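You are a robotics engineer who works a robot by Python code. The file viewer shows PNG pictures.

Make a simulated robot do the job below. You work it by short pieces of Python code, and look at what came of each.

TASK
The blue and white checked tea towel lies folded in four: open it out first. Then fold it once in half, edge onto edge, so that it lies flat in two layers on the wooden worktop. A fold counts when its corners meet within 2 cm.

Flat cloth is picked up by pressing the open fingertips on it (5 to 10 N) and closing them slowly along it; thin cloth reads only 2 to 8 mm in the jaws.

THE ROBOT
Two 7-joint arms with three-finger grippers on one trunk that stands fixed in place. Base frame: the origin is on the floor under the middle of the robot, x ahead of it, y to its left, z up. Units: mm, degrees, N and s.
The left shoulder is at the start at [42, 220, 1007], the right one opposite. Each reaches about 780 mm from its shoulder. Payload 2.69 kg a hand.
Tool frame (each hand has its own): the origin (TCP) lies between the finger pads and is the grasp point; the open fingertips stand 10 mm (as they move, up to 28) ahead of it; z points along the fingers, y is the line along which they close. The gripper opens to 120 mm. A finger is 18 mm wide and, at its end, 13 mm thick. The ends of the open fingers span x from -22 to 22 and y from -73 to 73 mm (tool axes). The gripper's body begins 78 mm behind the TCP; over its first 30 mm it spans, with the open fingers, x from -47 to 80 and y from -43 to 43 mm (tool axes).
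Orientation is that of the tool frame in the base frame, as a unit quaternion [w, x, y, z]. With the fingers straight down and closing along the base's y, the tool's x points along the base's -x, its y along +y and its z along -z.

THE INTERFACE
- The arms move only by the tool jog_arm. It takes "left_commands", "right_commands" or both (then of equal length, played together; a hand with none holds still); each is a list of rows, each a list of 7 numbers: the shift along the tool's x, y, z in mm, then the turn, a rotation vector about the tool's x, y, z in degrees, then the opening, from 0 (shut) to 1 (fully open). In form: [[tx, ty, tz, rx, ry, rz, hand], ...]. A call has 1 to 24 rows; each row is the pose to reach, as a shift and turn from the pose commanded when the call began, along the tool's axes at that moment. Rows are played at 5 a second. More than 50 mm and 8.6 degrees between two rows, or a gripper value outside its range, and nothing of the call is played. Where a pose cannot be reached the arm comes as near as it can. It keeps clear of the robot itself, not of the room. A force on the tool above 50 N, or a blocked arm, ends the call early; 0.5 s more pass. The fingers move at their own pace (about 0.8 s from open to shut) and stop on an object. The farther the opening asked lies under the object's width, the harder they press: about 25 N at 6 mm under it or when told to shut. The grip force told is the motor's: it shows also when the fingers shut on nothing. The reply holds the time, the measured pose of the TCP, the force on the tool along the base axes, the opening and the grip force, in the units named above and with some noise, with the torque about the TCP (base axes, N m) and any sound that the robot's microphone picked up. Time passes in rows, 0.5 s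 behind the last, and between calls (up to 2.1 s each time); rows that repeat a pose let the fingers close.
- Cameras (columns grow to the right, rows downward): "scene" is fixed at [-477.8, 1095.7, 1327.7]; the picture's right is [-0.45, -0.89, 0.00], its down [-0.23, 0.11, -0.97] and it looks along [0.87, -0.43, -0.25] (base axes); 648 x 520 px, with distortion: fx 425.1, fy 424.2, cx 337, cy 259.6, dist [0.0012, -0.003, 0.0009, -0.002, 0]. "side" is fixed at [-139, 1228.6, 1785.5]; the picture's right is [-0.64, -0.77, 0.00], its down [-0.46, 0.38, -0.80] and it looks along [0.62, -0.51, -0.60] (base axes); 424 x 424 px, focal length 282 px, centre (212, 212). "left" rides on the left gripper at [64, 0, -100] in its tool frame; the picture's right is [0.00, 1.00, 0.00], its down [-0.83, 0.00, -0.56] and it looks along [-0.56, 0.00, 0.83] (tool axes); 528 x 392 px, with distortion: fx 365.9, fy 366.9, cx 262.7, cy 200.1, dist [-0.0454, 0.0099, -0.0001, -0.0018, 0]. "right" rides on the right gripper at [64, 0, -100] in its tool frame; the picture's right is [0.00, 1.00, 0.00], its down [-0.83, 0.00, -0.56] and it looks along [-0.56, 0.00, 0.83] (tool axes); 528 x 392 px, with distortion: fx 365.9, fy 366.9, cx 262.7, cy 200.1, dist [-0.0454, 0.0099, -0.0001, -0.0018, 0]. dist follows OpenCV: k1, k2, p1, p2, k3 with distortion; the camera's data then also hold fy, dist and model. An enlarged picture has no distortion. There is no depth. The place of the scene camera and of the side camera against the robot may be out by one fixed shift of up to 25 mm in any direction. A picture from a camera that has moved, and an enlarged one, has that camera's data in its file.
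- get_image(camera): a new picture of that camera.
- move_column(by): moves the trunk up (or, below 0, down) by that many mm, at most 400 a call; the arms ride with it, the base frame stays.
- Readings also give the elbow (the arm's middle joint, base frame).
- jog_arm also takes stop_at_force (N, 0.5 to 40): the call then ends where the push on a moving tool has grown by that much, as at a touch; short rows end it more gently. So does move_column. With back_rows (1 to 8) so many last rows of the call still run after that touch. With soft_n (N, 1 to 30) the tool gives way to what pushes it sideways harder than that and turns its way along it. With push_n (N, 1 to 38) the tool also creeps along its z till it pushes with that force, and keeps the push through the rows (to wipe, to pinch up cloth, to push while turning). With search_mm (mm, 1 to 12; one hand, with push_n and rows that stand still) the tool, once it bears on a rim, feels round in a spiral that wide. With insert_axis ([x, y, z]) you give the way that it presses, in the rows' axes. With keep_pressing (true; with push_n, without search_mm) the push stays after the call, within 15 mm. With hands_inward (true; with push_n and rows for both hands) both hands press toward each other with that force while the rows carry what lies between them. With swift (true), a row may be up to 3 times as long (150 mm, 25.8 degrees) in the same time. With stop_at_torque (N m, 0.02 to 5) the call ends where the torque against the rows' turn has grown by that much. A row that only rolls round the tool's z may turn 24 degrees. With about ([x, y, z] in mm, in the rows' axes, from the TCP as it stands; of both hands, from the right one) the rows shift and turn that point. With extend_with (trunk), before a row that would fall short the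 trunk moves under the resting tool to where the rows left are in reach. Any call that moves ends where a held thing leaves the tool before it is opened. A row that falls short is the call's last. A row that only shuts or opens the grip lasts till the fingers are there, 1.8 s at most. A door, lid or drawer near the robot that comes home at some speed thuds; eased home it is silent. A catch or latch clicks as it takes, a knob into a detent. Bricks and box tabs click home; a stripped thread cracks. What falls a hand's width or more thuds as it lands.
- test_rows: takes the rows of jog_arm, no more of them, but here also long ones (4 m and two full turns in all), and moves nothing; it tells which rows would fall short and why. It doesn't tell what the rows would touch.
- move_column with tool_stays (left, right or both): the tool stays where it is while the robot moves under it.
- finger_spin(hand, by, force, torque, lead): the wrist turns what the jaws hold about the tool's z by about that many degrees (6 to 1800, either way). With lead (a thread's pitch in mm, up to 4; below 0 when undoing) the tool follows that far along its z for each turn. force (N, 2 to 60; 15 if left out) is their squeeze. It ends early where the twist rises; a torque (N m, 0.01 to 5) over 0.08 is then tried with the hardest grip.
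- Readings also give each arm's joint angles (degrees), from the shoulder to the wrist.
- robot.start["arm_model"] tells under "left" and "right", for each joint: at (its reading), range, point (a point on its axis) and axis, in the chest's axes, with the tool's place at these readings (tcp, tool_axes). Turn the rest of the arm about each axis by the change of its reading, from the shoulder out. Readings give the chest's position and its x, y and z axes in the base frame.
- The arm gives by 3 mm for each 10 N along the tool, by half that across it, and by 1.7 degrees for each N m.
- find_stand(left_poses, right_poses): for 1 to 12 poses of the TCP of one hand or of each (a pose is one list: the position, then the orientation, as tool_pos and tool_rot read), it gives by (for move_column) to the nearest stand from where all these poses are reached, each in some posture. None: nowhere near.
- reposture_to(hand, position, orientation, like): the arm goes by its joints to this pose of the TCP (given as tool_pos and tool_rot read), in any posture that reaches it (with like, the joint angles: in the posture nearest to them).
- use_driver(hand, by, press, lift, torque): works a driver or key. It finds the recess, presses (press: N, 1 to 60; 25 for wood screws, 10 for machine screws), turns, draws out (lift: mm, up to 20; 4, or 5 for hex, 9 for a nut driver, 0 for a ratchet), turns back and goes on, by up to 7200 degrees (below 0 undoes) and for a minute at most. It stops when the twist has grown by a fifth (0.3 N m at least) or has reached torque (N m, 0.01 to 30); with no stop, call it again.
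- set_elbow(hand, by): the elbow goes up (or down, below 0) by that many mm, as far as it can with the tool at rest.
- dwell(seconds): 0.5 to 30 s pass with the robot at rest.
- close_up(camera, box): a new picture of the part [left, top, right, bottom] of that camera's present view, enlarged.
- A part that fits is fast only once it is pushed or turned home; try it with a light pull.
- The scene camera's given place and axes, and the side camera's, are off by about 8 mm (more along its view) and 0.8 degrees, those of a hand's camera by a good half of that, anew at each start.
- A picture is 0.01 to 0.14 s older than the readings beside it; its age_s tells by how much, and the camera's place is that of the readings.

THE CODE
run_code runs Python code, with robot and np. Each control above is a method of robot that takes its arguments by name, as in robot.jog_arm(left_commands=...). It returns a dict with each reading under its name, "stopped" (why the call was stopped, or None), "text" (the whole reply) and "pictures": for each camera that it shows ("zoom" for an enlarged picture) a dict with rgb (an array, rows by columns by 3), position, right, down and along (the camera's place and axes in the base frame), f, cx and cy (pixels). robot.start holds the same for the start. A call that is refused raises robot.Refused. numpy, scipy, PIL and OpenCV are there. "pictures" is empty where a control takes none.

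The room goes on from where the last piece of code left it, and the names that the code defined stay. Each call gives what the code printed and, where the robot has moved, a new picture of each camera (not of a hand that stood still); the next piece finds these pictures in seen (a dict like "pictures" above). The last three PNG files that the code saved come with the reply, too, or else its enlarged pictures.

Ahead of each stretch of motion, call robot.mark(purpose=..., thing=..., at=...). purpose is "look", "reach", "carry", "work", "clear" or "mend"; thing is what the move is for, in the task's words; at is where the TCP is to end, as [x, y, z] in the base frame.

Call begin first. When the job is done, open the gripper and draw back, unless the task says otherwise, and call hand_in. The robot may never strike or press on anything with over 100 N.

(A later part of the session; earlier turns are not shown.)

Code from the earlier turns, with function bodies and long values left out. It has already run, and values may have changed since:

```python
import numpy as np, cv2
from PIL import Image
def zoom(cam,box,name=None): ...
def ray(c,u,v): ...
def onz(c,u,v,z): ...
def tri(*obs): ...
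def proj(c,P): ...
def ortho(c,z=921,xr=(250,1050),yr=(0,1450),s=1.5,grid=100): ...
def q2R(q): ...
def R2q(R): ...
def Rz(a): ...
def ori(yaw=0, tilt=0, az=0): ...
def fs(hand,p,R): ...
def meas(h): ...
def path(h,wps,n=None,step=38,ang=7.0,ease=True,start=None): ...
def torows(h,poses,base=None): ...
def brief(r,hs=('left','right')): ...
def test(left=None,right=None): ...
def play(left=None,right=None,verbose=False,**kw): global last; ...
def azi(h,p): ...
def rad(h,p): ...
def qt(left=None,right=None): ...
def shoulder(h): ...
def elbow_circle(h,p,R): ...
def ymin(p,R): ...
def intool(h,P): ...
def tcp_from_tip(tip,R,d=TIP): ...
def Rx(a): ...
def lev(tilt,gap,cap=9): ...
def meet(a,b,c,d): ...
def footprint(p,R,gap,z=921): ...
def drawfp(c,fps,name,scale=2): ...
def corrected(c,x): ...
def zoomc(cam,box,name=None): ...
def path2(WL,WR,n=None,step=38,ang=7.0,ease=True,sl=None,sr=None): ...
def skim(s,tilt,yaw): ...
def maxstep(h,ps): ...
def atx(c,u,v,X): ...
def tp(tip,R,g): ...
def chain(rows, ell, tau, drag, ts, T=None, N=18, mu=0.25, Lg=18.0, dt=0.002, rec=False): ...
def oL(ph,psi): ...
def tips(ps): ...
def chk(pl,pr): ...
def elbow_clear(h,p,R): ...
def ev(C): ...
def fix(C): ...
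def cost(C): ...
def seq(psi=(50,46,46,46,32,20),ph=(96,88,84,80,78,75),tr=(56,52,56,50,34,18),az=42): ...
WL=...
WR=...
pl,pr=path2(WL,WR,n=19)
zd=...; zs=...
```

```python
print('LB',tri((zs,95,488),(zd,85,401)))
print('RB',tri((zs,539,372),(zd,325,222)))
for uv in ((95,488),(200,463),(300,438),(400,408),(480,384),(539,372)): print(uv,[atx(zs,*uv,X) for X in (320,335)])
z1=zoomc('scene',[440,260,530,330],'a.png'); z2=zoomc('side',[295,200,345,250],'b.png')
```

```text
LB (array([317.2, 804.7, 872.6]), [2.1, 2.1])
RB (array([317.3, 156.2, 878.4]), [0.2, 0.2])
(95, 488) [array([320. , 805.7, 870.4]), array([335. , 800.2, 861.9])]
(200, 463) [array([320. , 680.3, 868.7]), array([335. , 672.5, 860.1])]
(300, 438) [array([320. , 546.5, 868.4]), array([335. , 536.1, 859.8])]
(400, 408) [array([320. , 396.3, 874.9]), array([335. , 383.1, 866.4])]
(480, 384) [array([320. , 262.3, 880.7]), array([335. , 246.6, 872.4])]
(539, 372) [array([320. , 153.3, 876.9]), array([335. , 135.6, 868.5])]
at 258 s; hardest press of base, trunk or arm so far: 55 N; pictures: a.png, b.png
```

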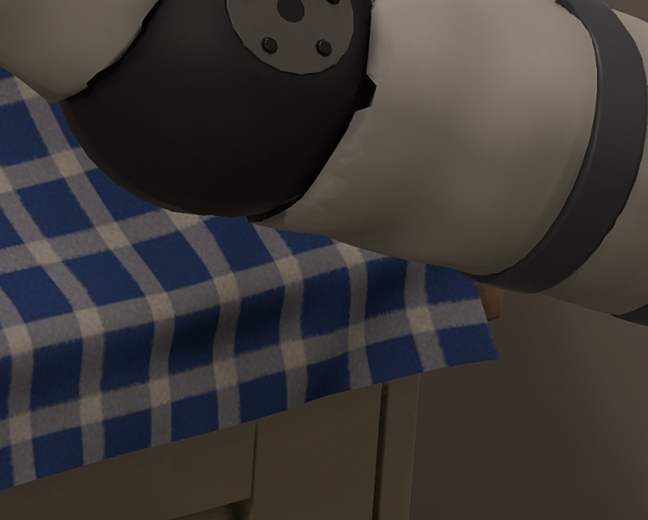

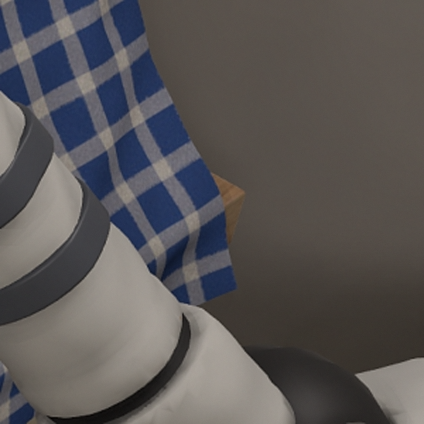

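```python
for ph,psi in ((86,44),(90,46),(94,48),(98,48)):
    WL=[tp((542,779,1216),oL(ph,psi),0),tp((570,779,1185),oL(ph,psi),0),tp((582,779,1125),oL(ph-6,psi),0)]
    print(ph,psi,qt(WL,None))
for t in (48,52,56,60):
    WR=[tp((542,199,1159),ori(12,t,42),0),tp((570,199,1130),ori(12,t,42),0),tp((582,199,1075),ori(10,t-4,42),0)]
    print(t,qt(None,WR),[round(ymin(p,R)) for p,R,g in WR])
```

```text
86 44 every row is in reach
90 46 every row is in reach
94 48 every row is in reach
98 48 every row is in reach
48 right hand would fall short: row 1, 2, 3 (row 1: the arm would meet the robot's body; short by 14.0 mm and 0.0 degrees; no clear posture reaches the last pose from here; it does with the tool turned by [12.0, -9.0, 2.0] degrees about the base axes; with extend_with the robot looks for a place from which the rows are in reach) [-66, -66, -62]
52 every row is in reach [-121, -114, -112]
56 every row is in reach [-149, -144, -141]
60 every row is in reach [-169, -164, -161]
at 258 s; hardest press of base, trunk or arm so far: 55 N; pictures: scene, side
```

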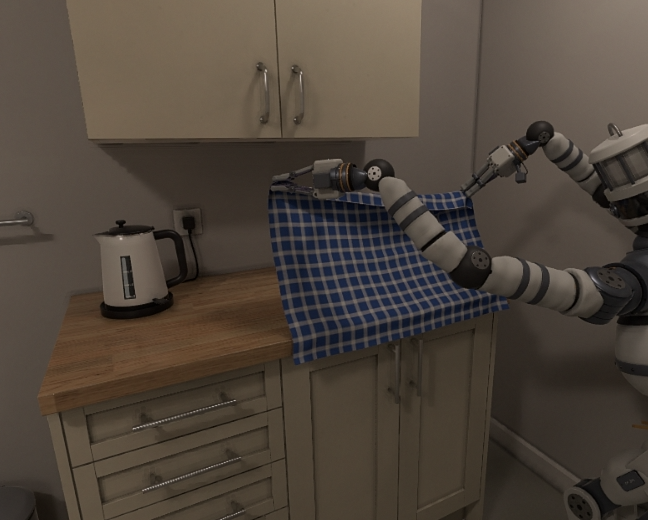

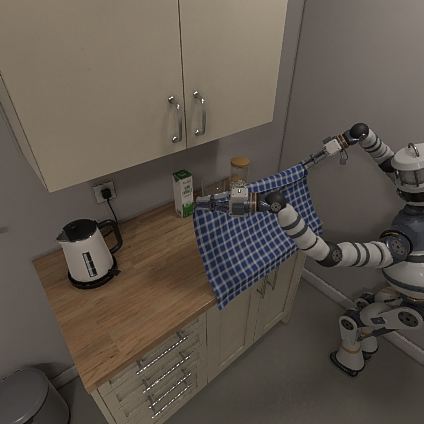

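```python
WL=[tp((540,779,1219),oL(87,45),0)]
WR=[tp((540,199,1160),ori(12,53,42),0)]
pl,pr=path2(WL,WR,n=7)
if chk(pl,pr):
    robot.mark(purpose='work',thing='tea towel: draw its hem up onto the worktop',at=[float(v) for v in pl[-1][0]])
    r=play(pl,pr)
    zs=zoomc('scene',[240,130,550,380],'a.png'); zd=zoomc('side',[175,140,355,320],'b.png')
```

```text
n 7 every row is in reach | ymin -132 | span 583.0 583.0 | steps (np.float64(12.5), np.float64(0.3)) (np.float64(12.5), np.float64(0.8))
t 260.4 stopped: None
  left [521.6, 760.5, 1221.4] [-0.635, 0.671, -0.279, 0.26] F [-0.3, -0.8, 0.8] gap 6.7 grip 20.7 
    J [138.8, 58.9, 115.6, 33.1, -142.9, -40.5, 102.6] elb [189.5, 455.0, 1090.7]
  right [524.1, 183.3, 1176.7] [0.358, -0.093, 0.89, 0.266] F [-0.8, 0.9, -0.1] gap 2.2 grip 25.5 
    J [144.4, -14.1, 114.7, 40.2, -97.9, -72.8, 49.5] elb [270.4, -122.5, 1156.9]
at 261 s; hardest press of base, trunk or arm so far: 55 N; pictures: scene, right, left, side, a.png, b.png
```

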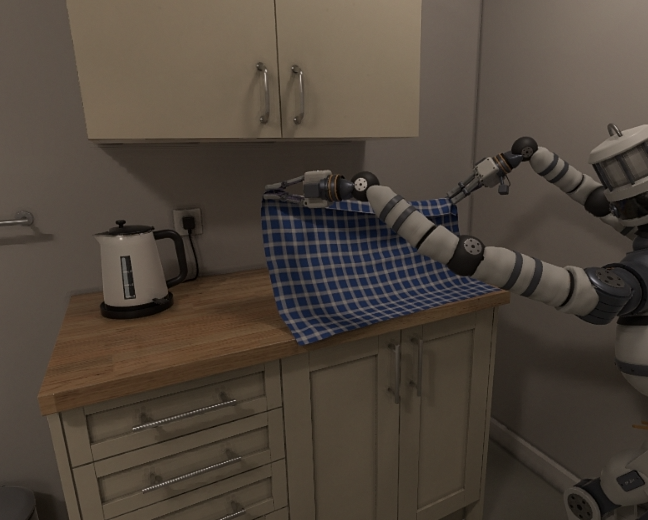

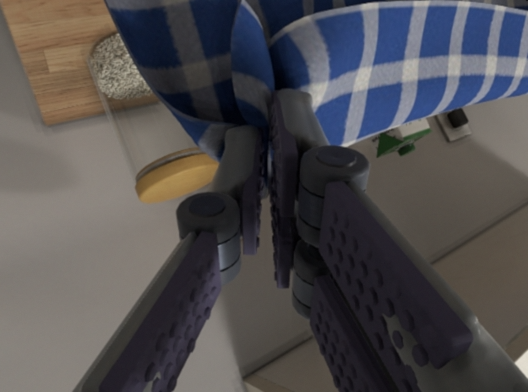

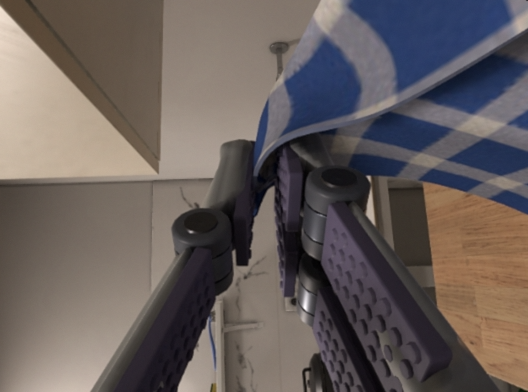

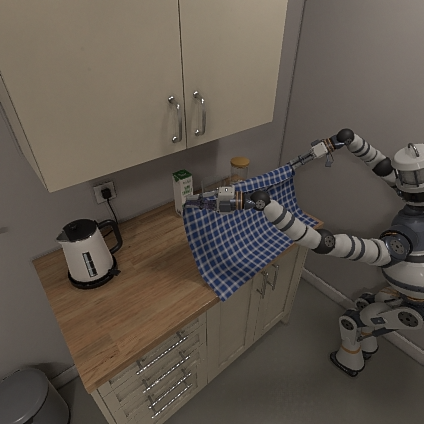

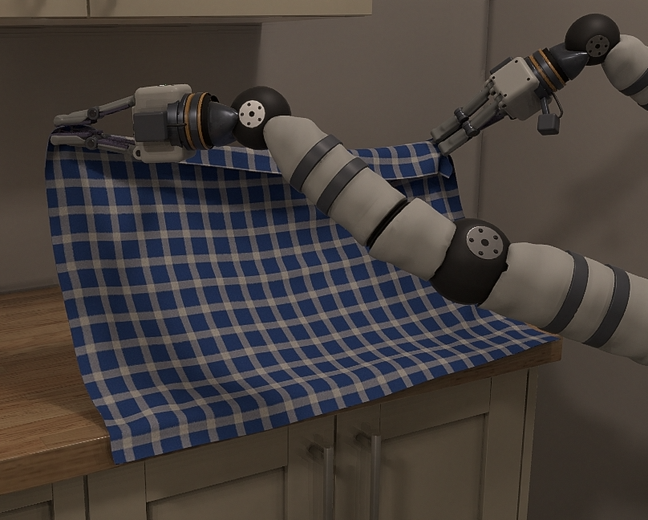

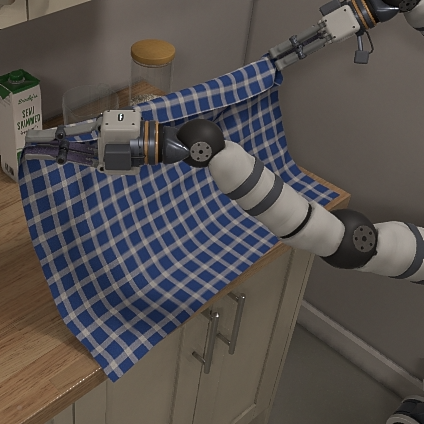

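```python
zs=zoomc('scene',[250,160,530,380],'a.png'); zd=zoomc('side',[175,150,335,310],'b.png')
Image.fromarray(np.vstack([ortho(zs,z=920,xr=(280,600),yr=(80,880),s=1.0,grid=50),ortho(zd,z=920,xr=(280,600),yr=(80,880),s=1.0,grid=50)])).save('c.png')
```

```text
at 262 s; hardest press of base, trunk or arm so far: 55 N; pictures: a.png, b.png, c.png
```

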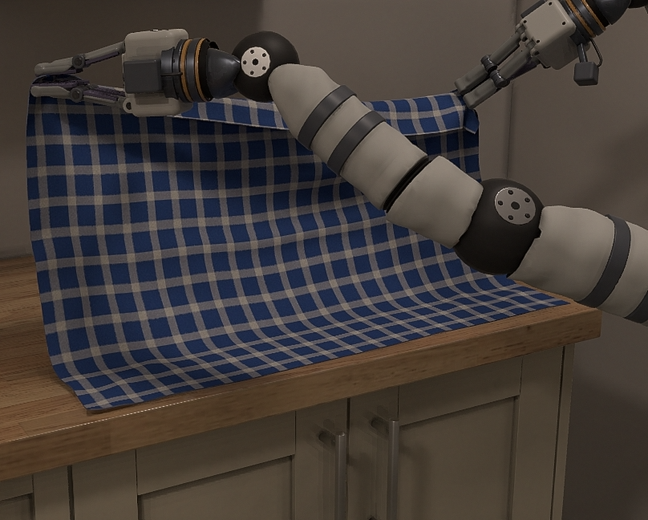

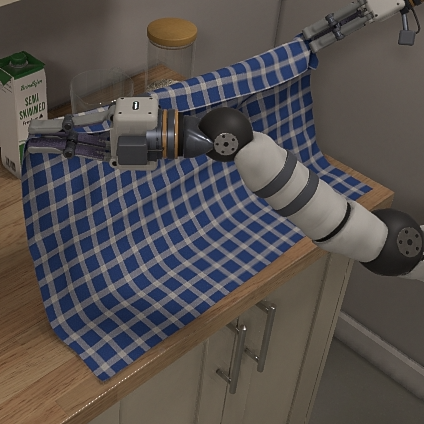

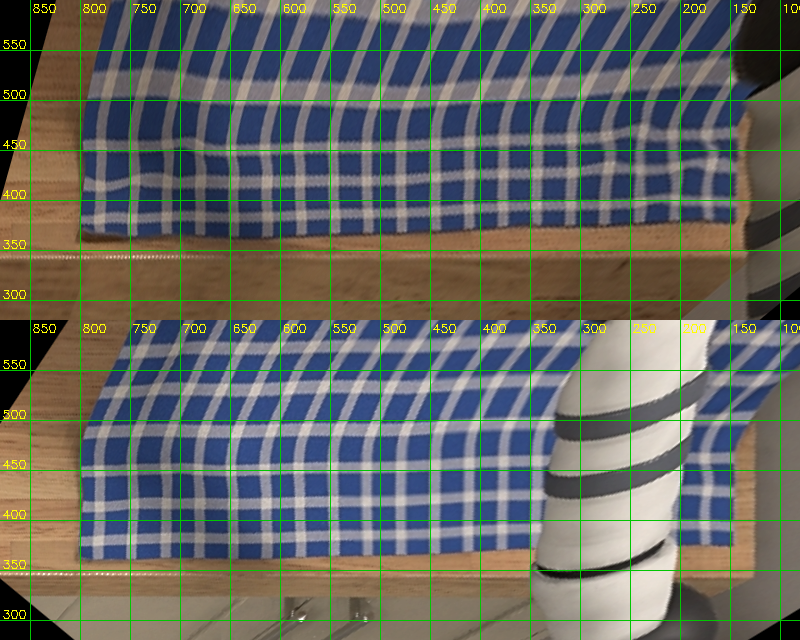

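```python
zl=zoomc('scene',[240,180,400,355],'a.png')
zh=zoomc('side',[190,255,260,310])
zr=zoomc('side',[290,195,335,235])
im1=ortho(zh,z=920,xr=(340,520),yr=(640,830),s=0.4,grid=50)
im2=ortho(zr,z=920,xr=(340,520),yr=(100,290),s=0.4,grid=50)
Image.fromarray(np.hstack([im1,im2])).save('b.png')
zq=zoomc('scene',[410,180,520,300],'c.png')
```

```text
at 262 s; hardest press of base, trunk or arm so far: 55 N; pictures: a.png, b.png, c.png
```

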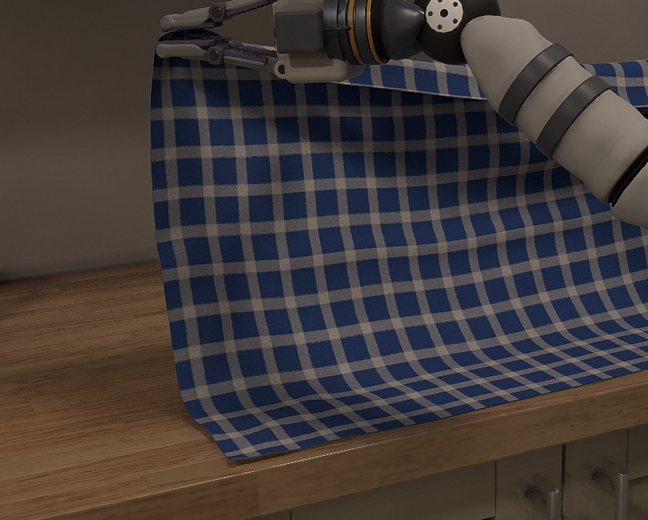

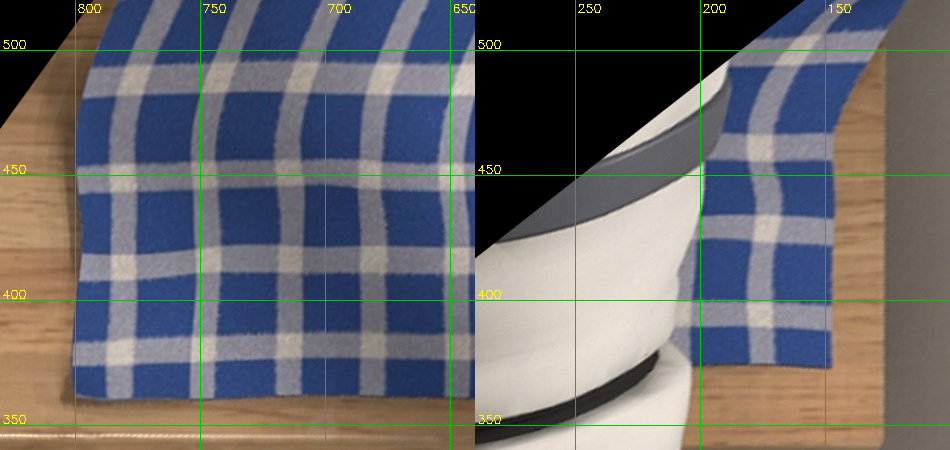

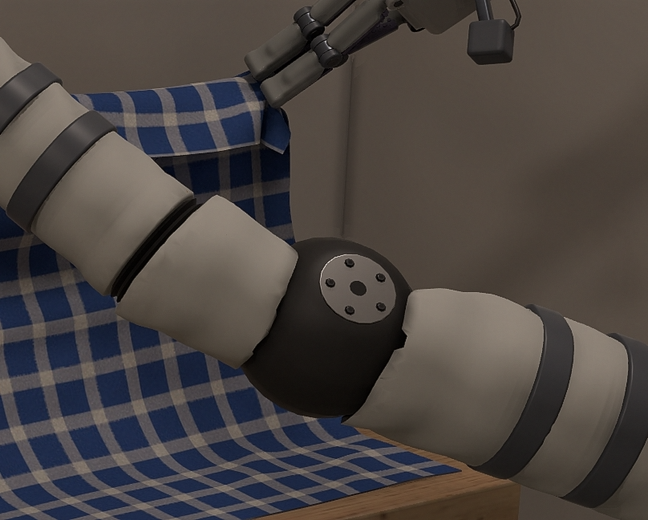

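```python
zA=zoomc('scene',[250,180,350,355]); zB=zoomc('side',[170,190,250,305])
def bright(z,s=1.6): return np.clip(z['rgb'].astype(float)*s,0,255).astype(np.uint8)
def marks(z,name,s=1.6,sc=2):
    g=cv2.GaussianBlur(z['rgb'].astype(np.float32),(0,0),2.5); I=g[...,0]+g[...,1]
    from scipy.ndimage import maximum_filter
    bg=cv2.GaussianBlur(I,(0,0),10); M=(I==maximum_filter(I,13))&(I>bg*1.25)
    pts=np.argwhere(M)[:,::-1]
    im=cv2.resize(bright(z,s),None,fx=sc,fy=sc)
    for i,(u,v) in enumerate(pts): cv2.circle(im,(int(u*sc),int(v*sc)),2,(255,0,0),-1); cv2.putText(im,str(i),(int(u*sc)+3,int(v*sc)-3),0,0.4,(255,255,0),1)
    Image.fromarray(im).save(name); return pts
pA=marks(zA,'a.png'); pB=marks(zB,'b.png',1.3)
```

```text
at 262 s; hardest press of base, trunk or arm so far: 55 N; pictures: a.png, b.png
```

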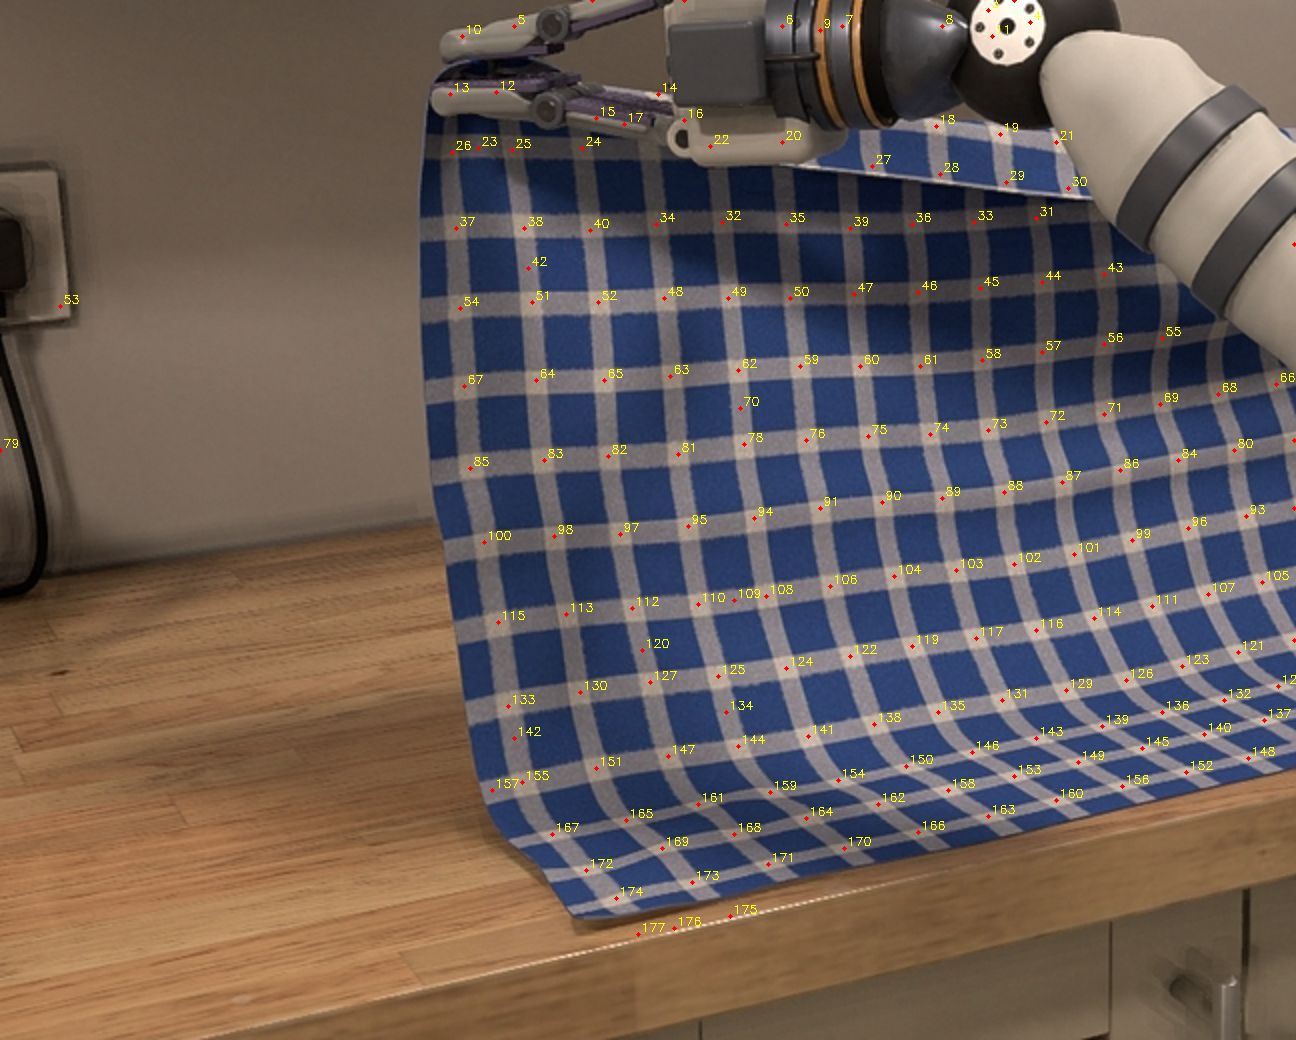

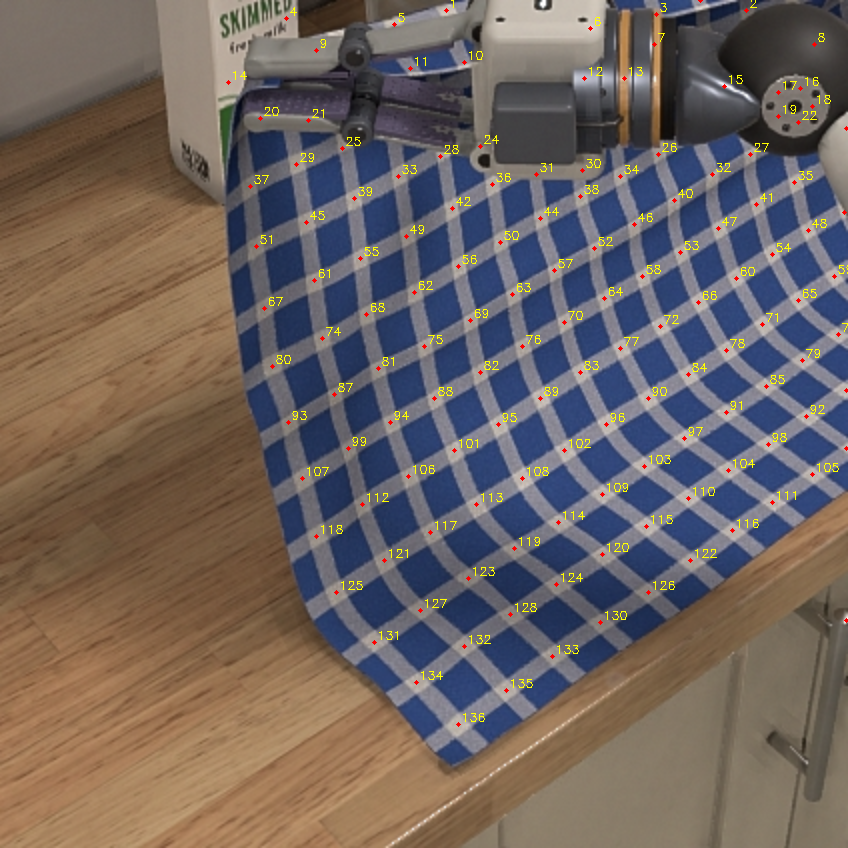

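```python
for ia,ib in (([174,172,167,155,133,115,100,85,67,54,37],[136,134,131,125,118,107,93,80,67,51,37]),([173,169,165,151,130,113,98,83,64,51,38],[135,132,127,121,112,99,87,74,61,45,29]),([170,164,159,144,125,110,95,81,63,48],[130,124,119,113,101,88,75,62,49,33])):
    P=np.array([tri((zA,*pA[a]),(zB,*pB[b]))[0] for a,b in zip(ia,ib)])
    print(P); d=np.linalg.norm(np.diff(P,axis=0),axis=1); print(d.round(1),d.mean())
print(atx(zA,*pA[26],545))
print('left tip',meas('left')[0]+26*meas('left')[1][:,2], 'proj',proj(zA,meas('left')[0]+26*meas('left')[1][:,2])*2,proj(zB,meas('left')[0]+26*meas('left')[1][:,2])*2)
```

```text
[[ 378.7  781.5  921.6]
 [ 413.9  780.5  919.8]
 [ 445.3  783.3  924.4]
 [ 476.1  784.6  937. ]
 [ 493.   783.6  965.1]
 [ 503.9  782.6  999. ]
 [ 513.2  783.3 1032.2]
 [ 525.1  783.4 1062.1]
 [ 530.6  782.2 1096.5]
 [ 540.   778.6 1128.3]
 [ 544.7  776.6 1161.7]]
[35.3 31.9 33.3 32.8 35.6 34.5 32.2 34.9 33.4 33.8] 33.751792815627496
[[ 379.7  748.9  921. ]
 [ 414.9  747.3  922. ]
 [ 448.   750.   922.8]
 [ 478.3  750.7  936.1]
 [ 496.4  750.2  964.4]
 [ 508.1  750.1  996.5]
 [ 517.6  750.6 1029.1]
 [ 527.4  749.8 1060.6]
 [ 533.8  748.9 1094.8]
 [ 540.7  746.8 1127.3]
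 [ 548.8  745.7 1158.3]]
[35.3 33.2 33.1 33.6 34.2 34.  33.  34.8 33.3 32.1] 33.64450414965154
[[ 382.4  680.8  920.3]
 [ 416.2  681.7  921.5]
 [ 450.2  682.4  921.6]
 [ 480.7  683.8  932.7]
 [ 500.3  683.6  959.3]
 [ 515.   685.7  989. ]
 [ 521.6  686.8 1023.4]
 [ 531.5  685.8 1054.3]
 [ 538.1  685.5 1088.4]
 [ 546.8  683.3 1121.9]]
[33.8 34.  32.5 33.  33.2 35.  32.5 34.7 34.7] 33.721937990144575
[ 545.   777.2 1193.4]
left tip [ 539.90450683  778.90445607 1219.90968909] proj [[448.19502413  89.44580758]] [[243.14748098  94.5043437 ]]
at 262 s; hardest press of base, trunk or arm so far: 55 N; pictures: none, as the robot has not moved
```

```python
zA=zoomc('scene',[380,185,510,325]); zB=zoomc('side',[245,155,330,250])
pA=marks(zA,'a.png'); pB=marks(zB,'b.png',1.3)
```

```text
at 262 s; hardest press of base, trunk or arm so far: 55 N; pictures: a.png, b.png
```

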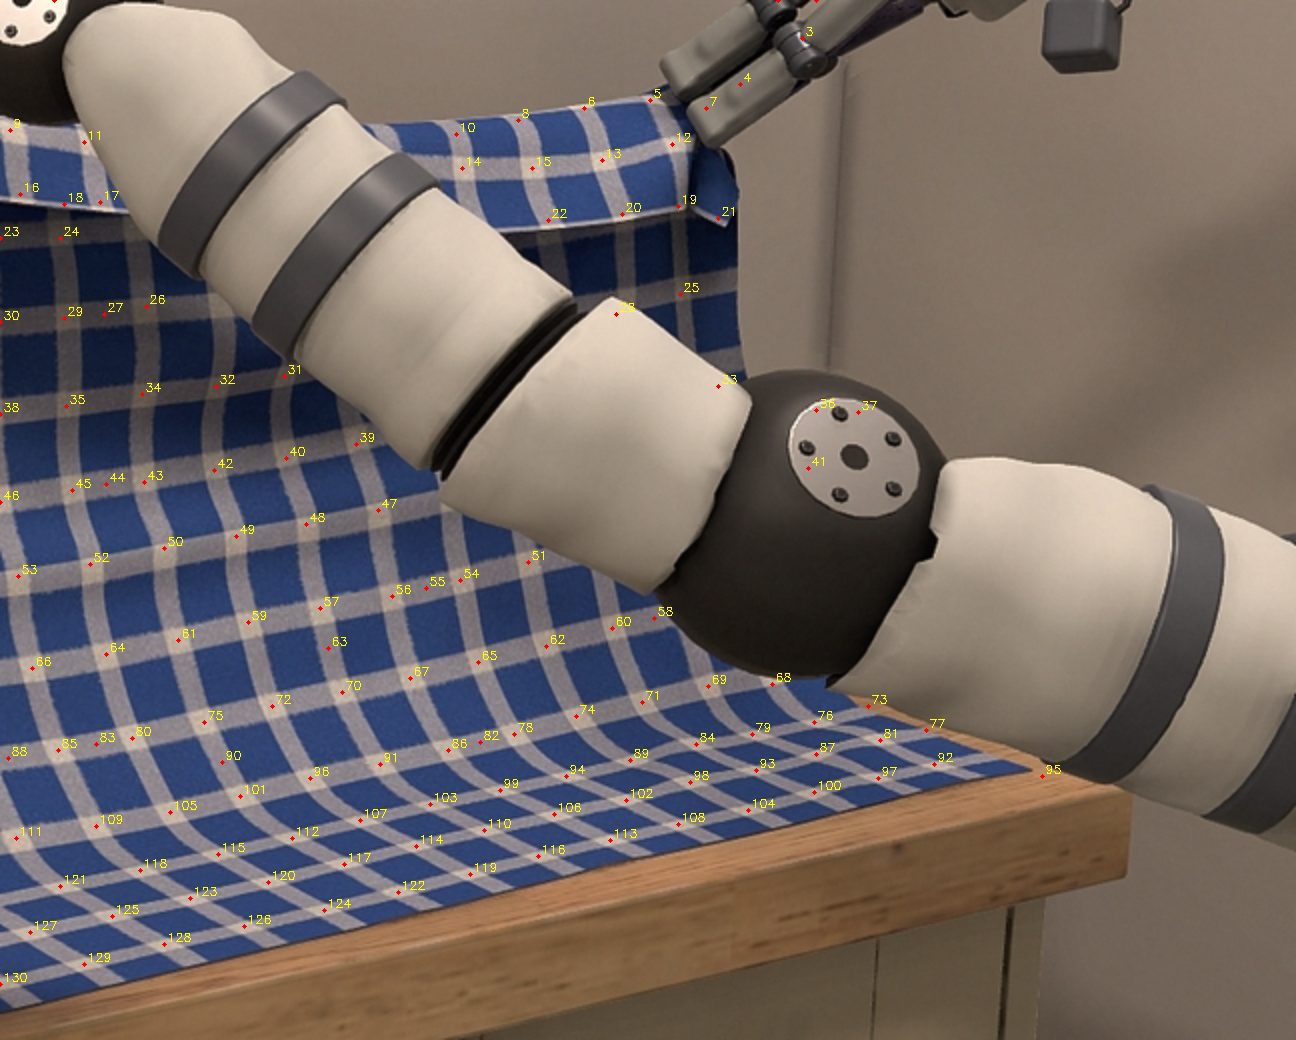

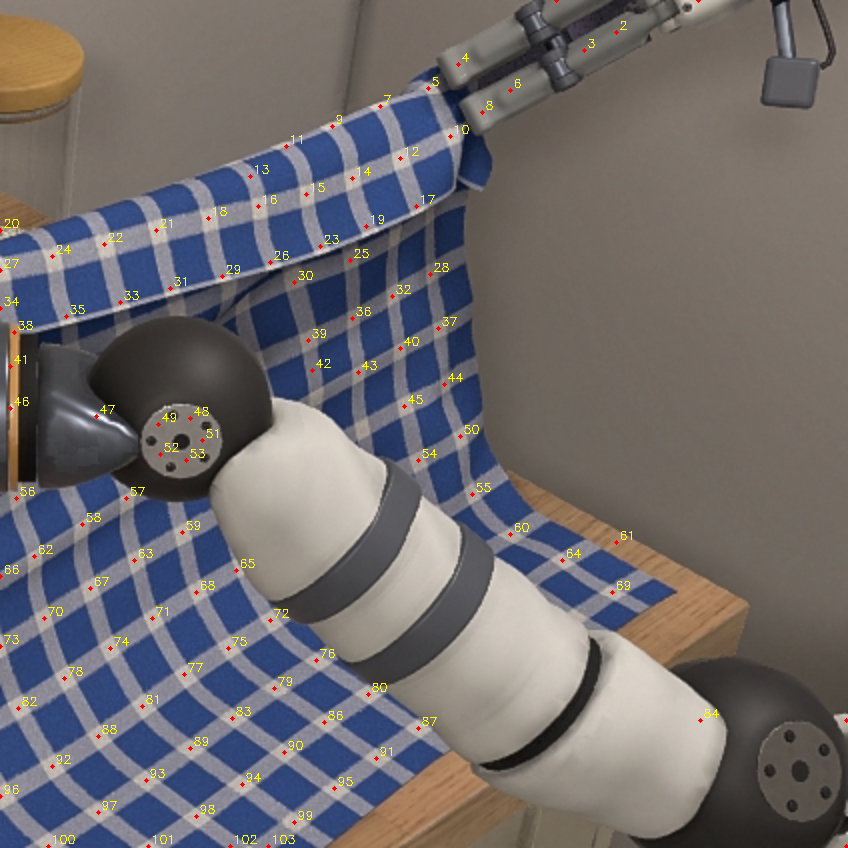

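```python
print('k8',tri((zA,*pA[25]),(zB,428/2,222/2)))
print('k0',tri((zA,*pA[92]),(zB,*pB[69])),'k1',tri((zA,*pA[81]),(zB,*pB[64])),'k2',tri((zA,*pA[76]),(zB,*pB[60])))
for i in (55,50,44,37,28):
    o,d=ray(zB,*pB[i]); print(i,(o+d*(172-o[1])/d[1]).round())
print('flap k12',tri((zA,*pA[12]),(zB,*pB[10])),tri((zA,*pA[13]),(zB,*pB[12])),'k11',tri((zA,*pA[5]),(zB,*pB[5])),tri((zA,*pA[6]),(zB,*pB[7])))
print('flap edge',tri((zA,678/2,210/2),(zB,455/2,188/2)),'corner',tri((zA,726/2,226/2),(zB,486/2,189/2)))
p,R=meas('right'); t=p+26*R[:,2]; print('tip',t,proj(zA,t)*2,proj(zB,t)*2)
print('double finger tips',tri((zA,668/2,72/2),(zB,443/2,68/2)),tri((zA,698/2,132/2),(zB,470/2,120/2)), [ (p+R@np.array([x,9,26])).round(1) for x in (-13,13)])
```

```text
k8 (array([ 540.1,  192.3, 1092. ]), [0.4, 0.4])
k0 (array([392.6, 181. , 923.8]), [0.7, 0.7]) k1 (array([427.4, 176.2, 923. ]), [0.1, 0.1]) k2 (array([460.7, 179.2, 922.4]), [0.7, 0.7])
55 [493. 172. 929.]
50 [508. 172. 961.]
44 [524. 172. 988.]
37 [ 535.  172. 1020.]
28 [ 546.  172. 1049.]
flap k12 (array([ 521. ,  216.6, 1159.5]), [1.1, 1.1]) (array([ 527.8,  246.7, 1154.5]), [1.2, 1.2]) k11 (array([ 544.1,  209. , 1174.9]), [1.2, 1.2]) (array([ 549.5,  239.5, 1172.9]), [0.8, 0.8])
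flap edge (array([ 511.3,  219.5, 1134.2]), [1.8, 1.8]) corner (array([ 508.5,  195.8, 1126.1]), [2.1, 2.1])
tip [ 539.38692397  197.34641736 1161.04726494] [[680.57861002 130.87706245]] [[443.31408166 109.59878076]]
double finger tips (array([ 540.4,  203.8, 1186.2]), [0.8, 0.8]) (array([ 520.6,  202.9, 1163.8]), [1.7, 1.7]) [array([ 545.6,  204.6, 1173.6]), array([ 526.7,  205.2, 1155.8])]
at 262 s; hardest press of base, trunk or arm so far: 55 N; pictures: none, as the robot has not moved
```

```python
WL=[tp((566,782,1172),oL(86,46),0),tp((578,785,1116),oL(83,46),0)]
WR=[tp((572,201,1116),ori(12,53,42),0),tp((589,203,1061),ori(10,50,42),0)]
pl,pr=path2(WL,WR,n=8)
if chk(pl,pr):
    robot.mark(purpose='work',thing='tea towel: lay it down up to its middle line',at=[float(v) for v in pl[-1][0]])
    r=play(pl,pr)
```

```text
n 8 every row is in reach | ymin -128 | span 583.0 585.0 | steps (np.float64(17.8), np.float64(0.9)) (np.float64(18.0), np.float64(1.1))
t 264.3 stopped: None
  left [559.9, 765.7, 1121.3] [-0.615, 0.696, -0.279, 0.245] F [0.0, -0.9, -0.7] gap 6.7 grip 20.6 
    J [125.7, 60.3, 111.2, 34.2, -144.3, -34.4, 117.2] elb [202.4, 457.8, 1052.4]
  right [573.5, 187.6, 1079.8] [0.334, -0.077, 0.904, 0.257] F [-0.4, -0.2, 0.3] gap 2.2 grip 25.5 
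    J [132.7, -15.0, 110.5, 39.6, -101.9, -66.2, 48.6] elb [295.6, -122.2, 1110.0]
at 264 s; hardest press of base, trunk or arm so far: 55 N; pictures: scene, right, left, side
```

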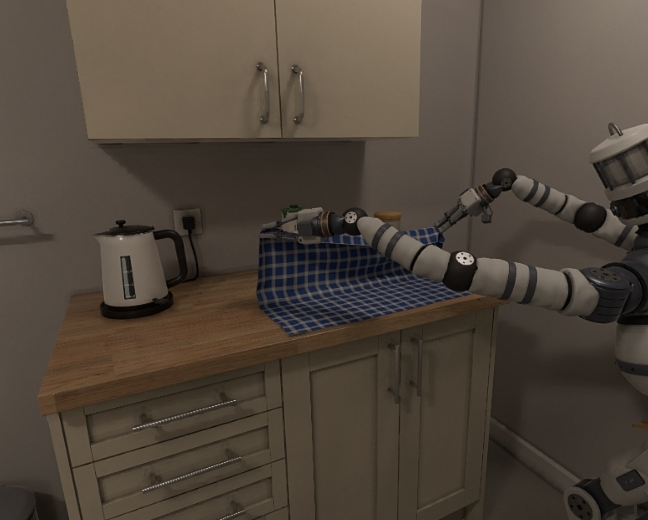

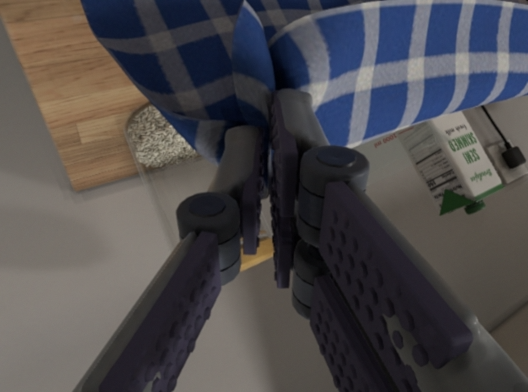

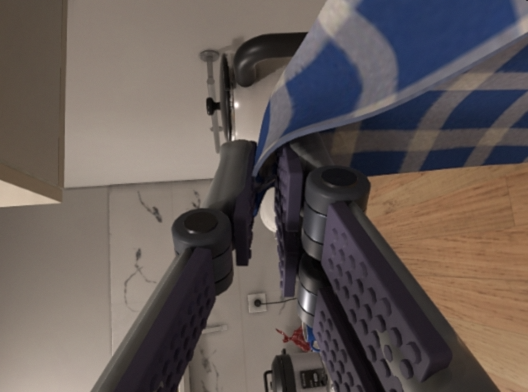

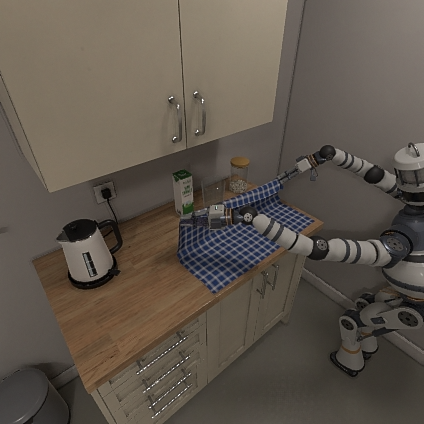

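```python
zA=zoomc('scene',[240,215,380,345]); zB=zoomc('side',[165,200,255,300])
pA=marks(zA,'a.png'); pB=marks(zB,'b.png',1.3)
zd=zoomc('side',[170,160,330,320]); zs=zoomc('scene',[245,200,515,350])
Image.fromarray(np.vstack([ortho(zs,z=920,xr=(320,680),yr=(80,880),s=1.0,grid=50),ortho(zd,z=920,xr=(320,680),yr=(80,880),s=1.0,grid=50)])).save('c.png')
```

```text
at 265 s; hardest press of base, trunk or arm so far: 55 N; pictures: a.png, b.png, c.png
```

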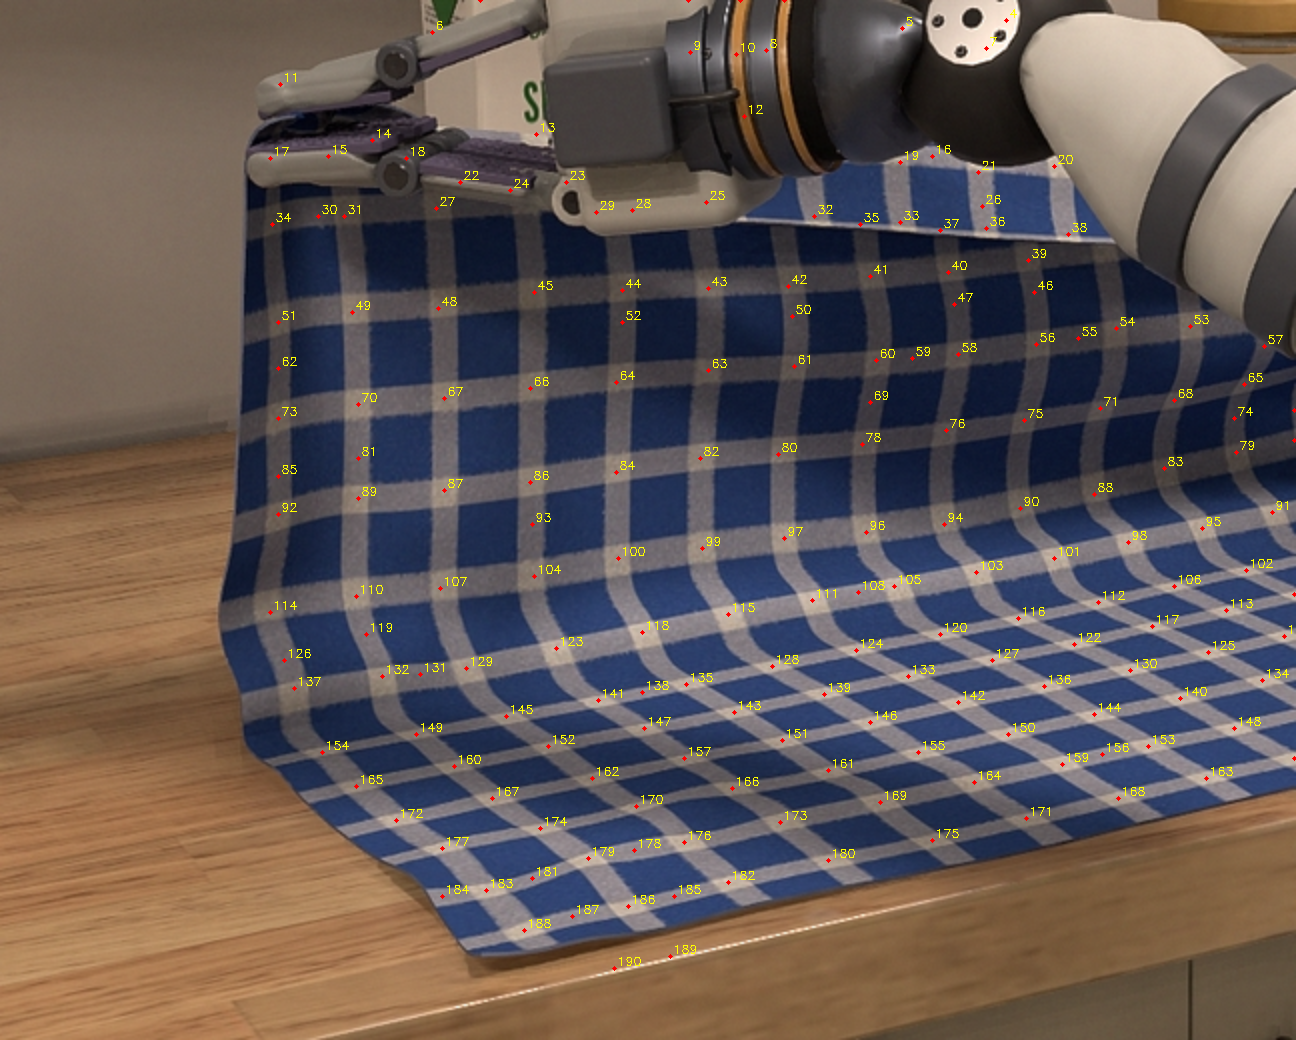

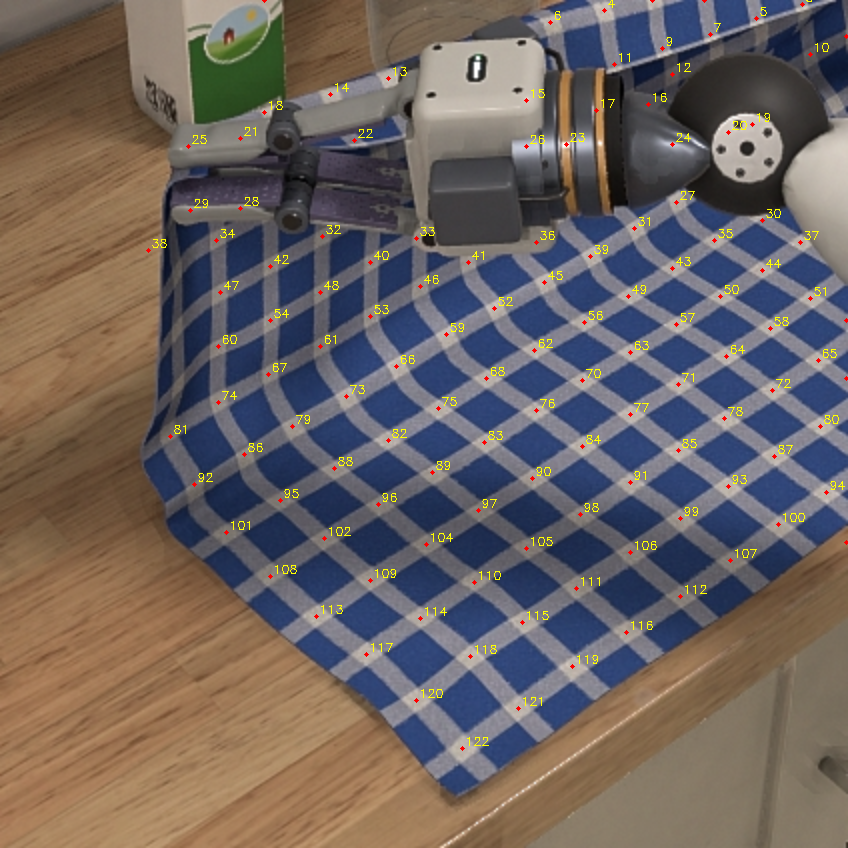

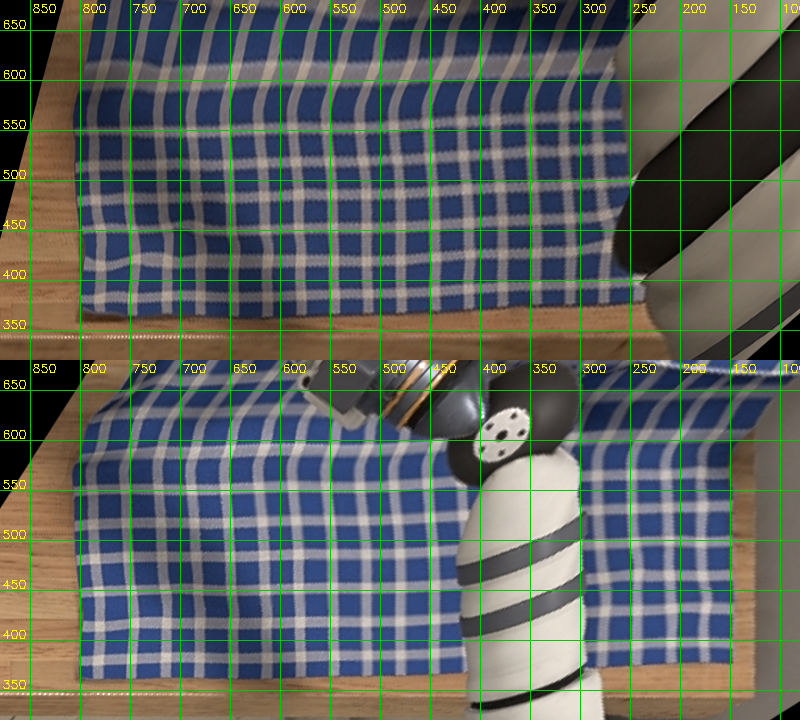

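```python
WL=[tp((520,786,1065),oL(80,36),0),tp((468,786,1014),oL(78,26),0)]
WR=[tp((526,203,1014),ori(9,39,42),0),tp((478,203,971),ori(8,28,42),0)]
pl,pr=path2(WL,WR,n=11)
print([round(elbow_clear('left',p,R)) for p,R,g in pl])
if chk(pl,pr):
    robot.mark(purpose='work',thing='tea towel: fold the held edge back over the lower half',at=[float(v) for v in pl[-1][0]])
    r=play(pl,pr)
```

```text
[142, 131, 121, 115, 112, 110, 110, 111, 113, 115, 117]
n 11 every row is in reach | ymin -132 | span 585.0 585.0 | steps (np.float64(16.6), np.float64(2.3)) (np.float64(16.1), np.float64(2.5))
t 267.5 stopped: None
  left [444.3, 773.7, 1020.1] [-0.533, 0.663, -0.408, 0.332] F [-0.2, -1.1, 0.0] gap 6.7 grip 20.5 
    J [113.1, 95.0, 103.3, 63.1, -82.5, -25.4, 76.1] elb [47.4, 513.3, 1009.0]
  right [467.0, 194.2, 993.9] [0.188, -0.066, 0.968, 0.15] F [-0.1, 1.1, -0.3] gap 2.2 grip 25.0 
    J [130.9, -16.0, 105.7, 55.2, -95.6, -84.6, 65.7] elb [298.3, -113.0, 1096.0]
at 268 s; hardest press of base, trunk or arm so far: 55 N; pictures: scene, right, left, side
```

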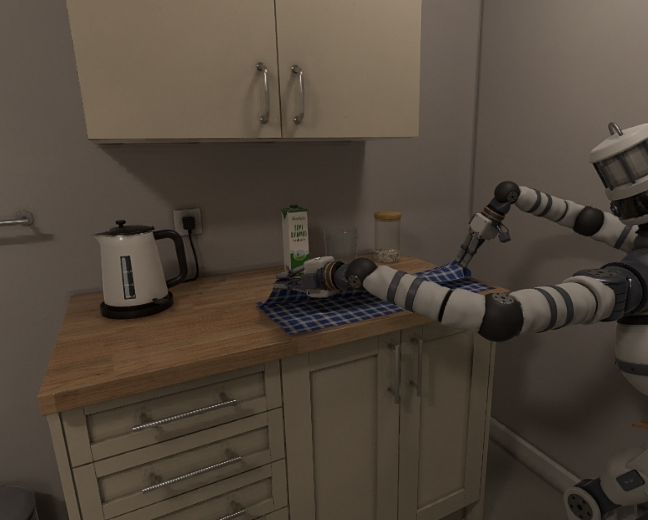

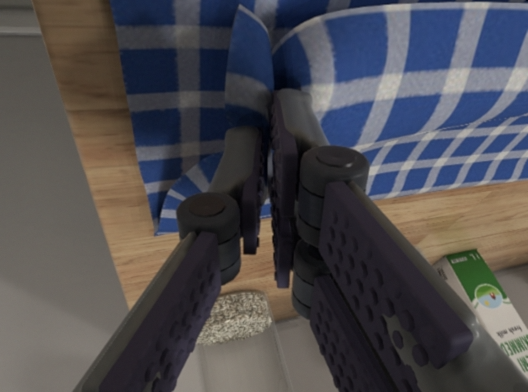

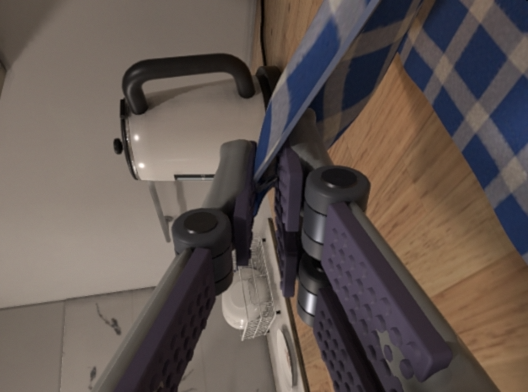

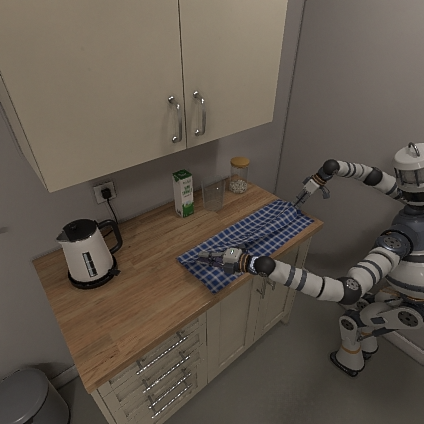

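```python
zA=zoomc('scene',[245,260,345,345]); zB=zoomc('side',[168,230,240,300])
Image.fromarray(np.hstack([cv2.resize(bright(zA),(972,780)),cv2.resize(bright(zB,1.3),(780,780))])).save('a.png')
zC=zoomc('side',[255,180,330,245]); zD=zoomc('scene',[410,235,510,310])
Image.fromarray(np.hstack([cv2.resize(bright(zD),(972,780)),cv2.resize(bright(zC,1.3),(780,780))])).save('b.png')
zd=zoomc('side',[170,160,330,320]); zs=zoomc('scene',[245,200,515,350])
Image.fromarray(np.vstack([ortho(zs,z=925,xr=(320,680),yr=(80,880),s=0.8,grid=50),ortho(zd,z=925,xr=(320,680),yr=(80,880),s=0.8,grid=50)])).save('c.png')
```

```text
at 268 s; hardest press of base, trunk or arm so far: 55 N; pictures: a.png, b.png, c.png
```

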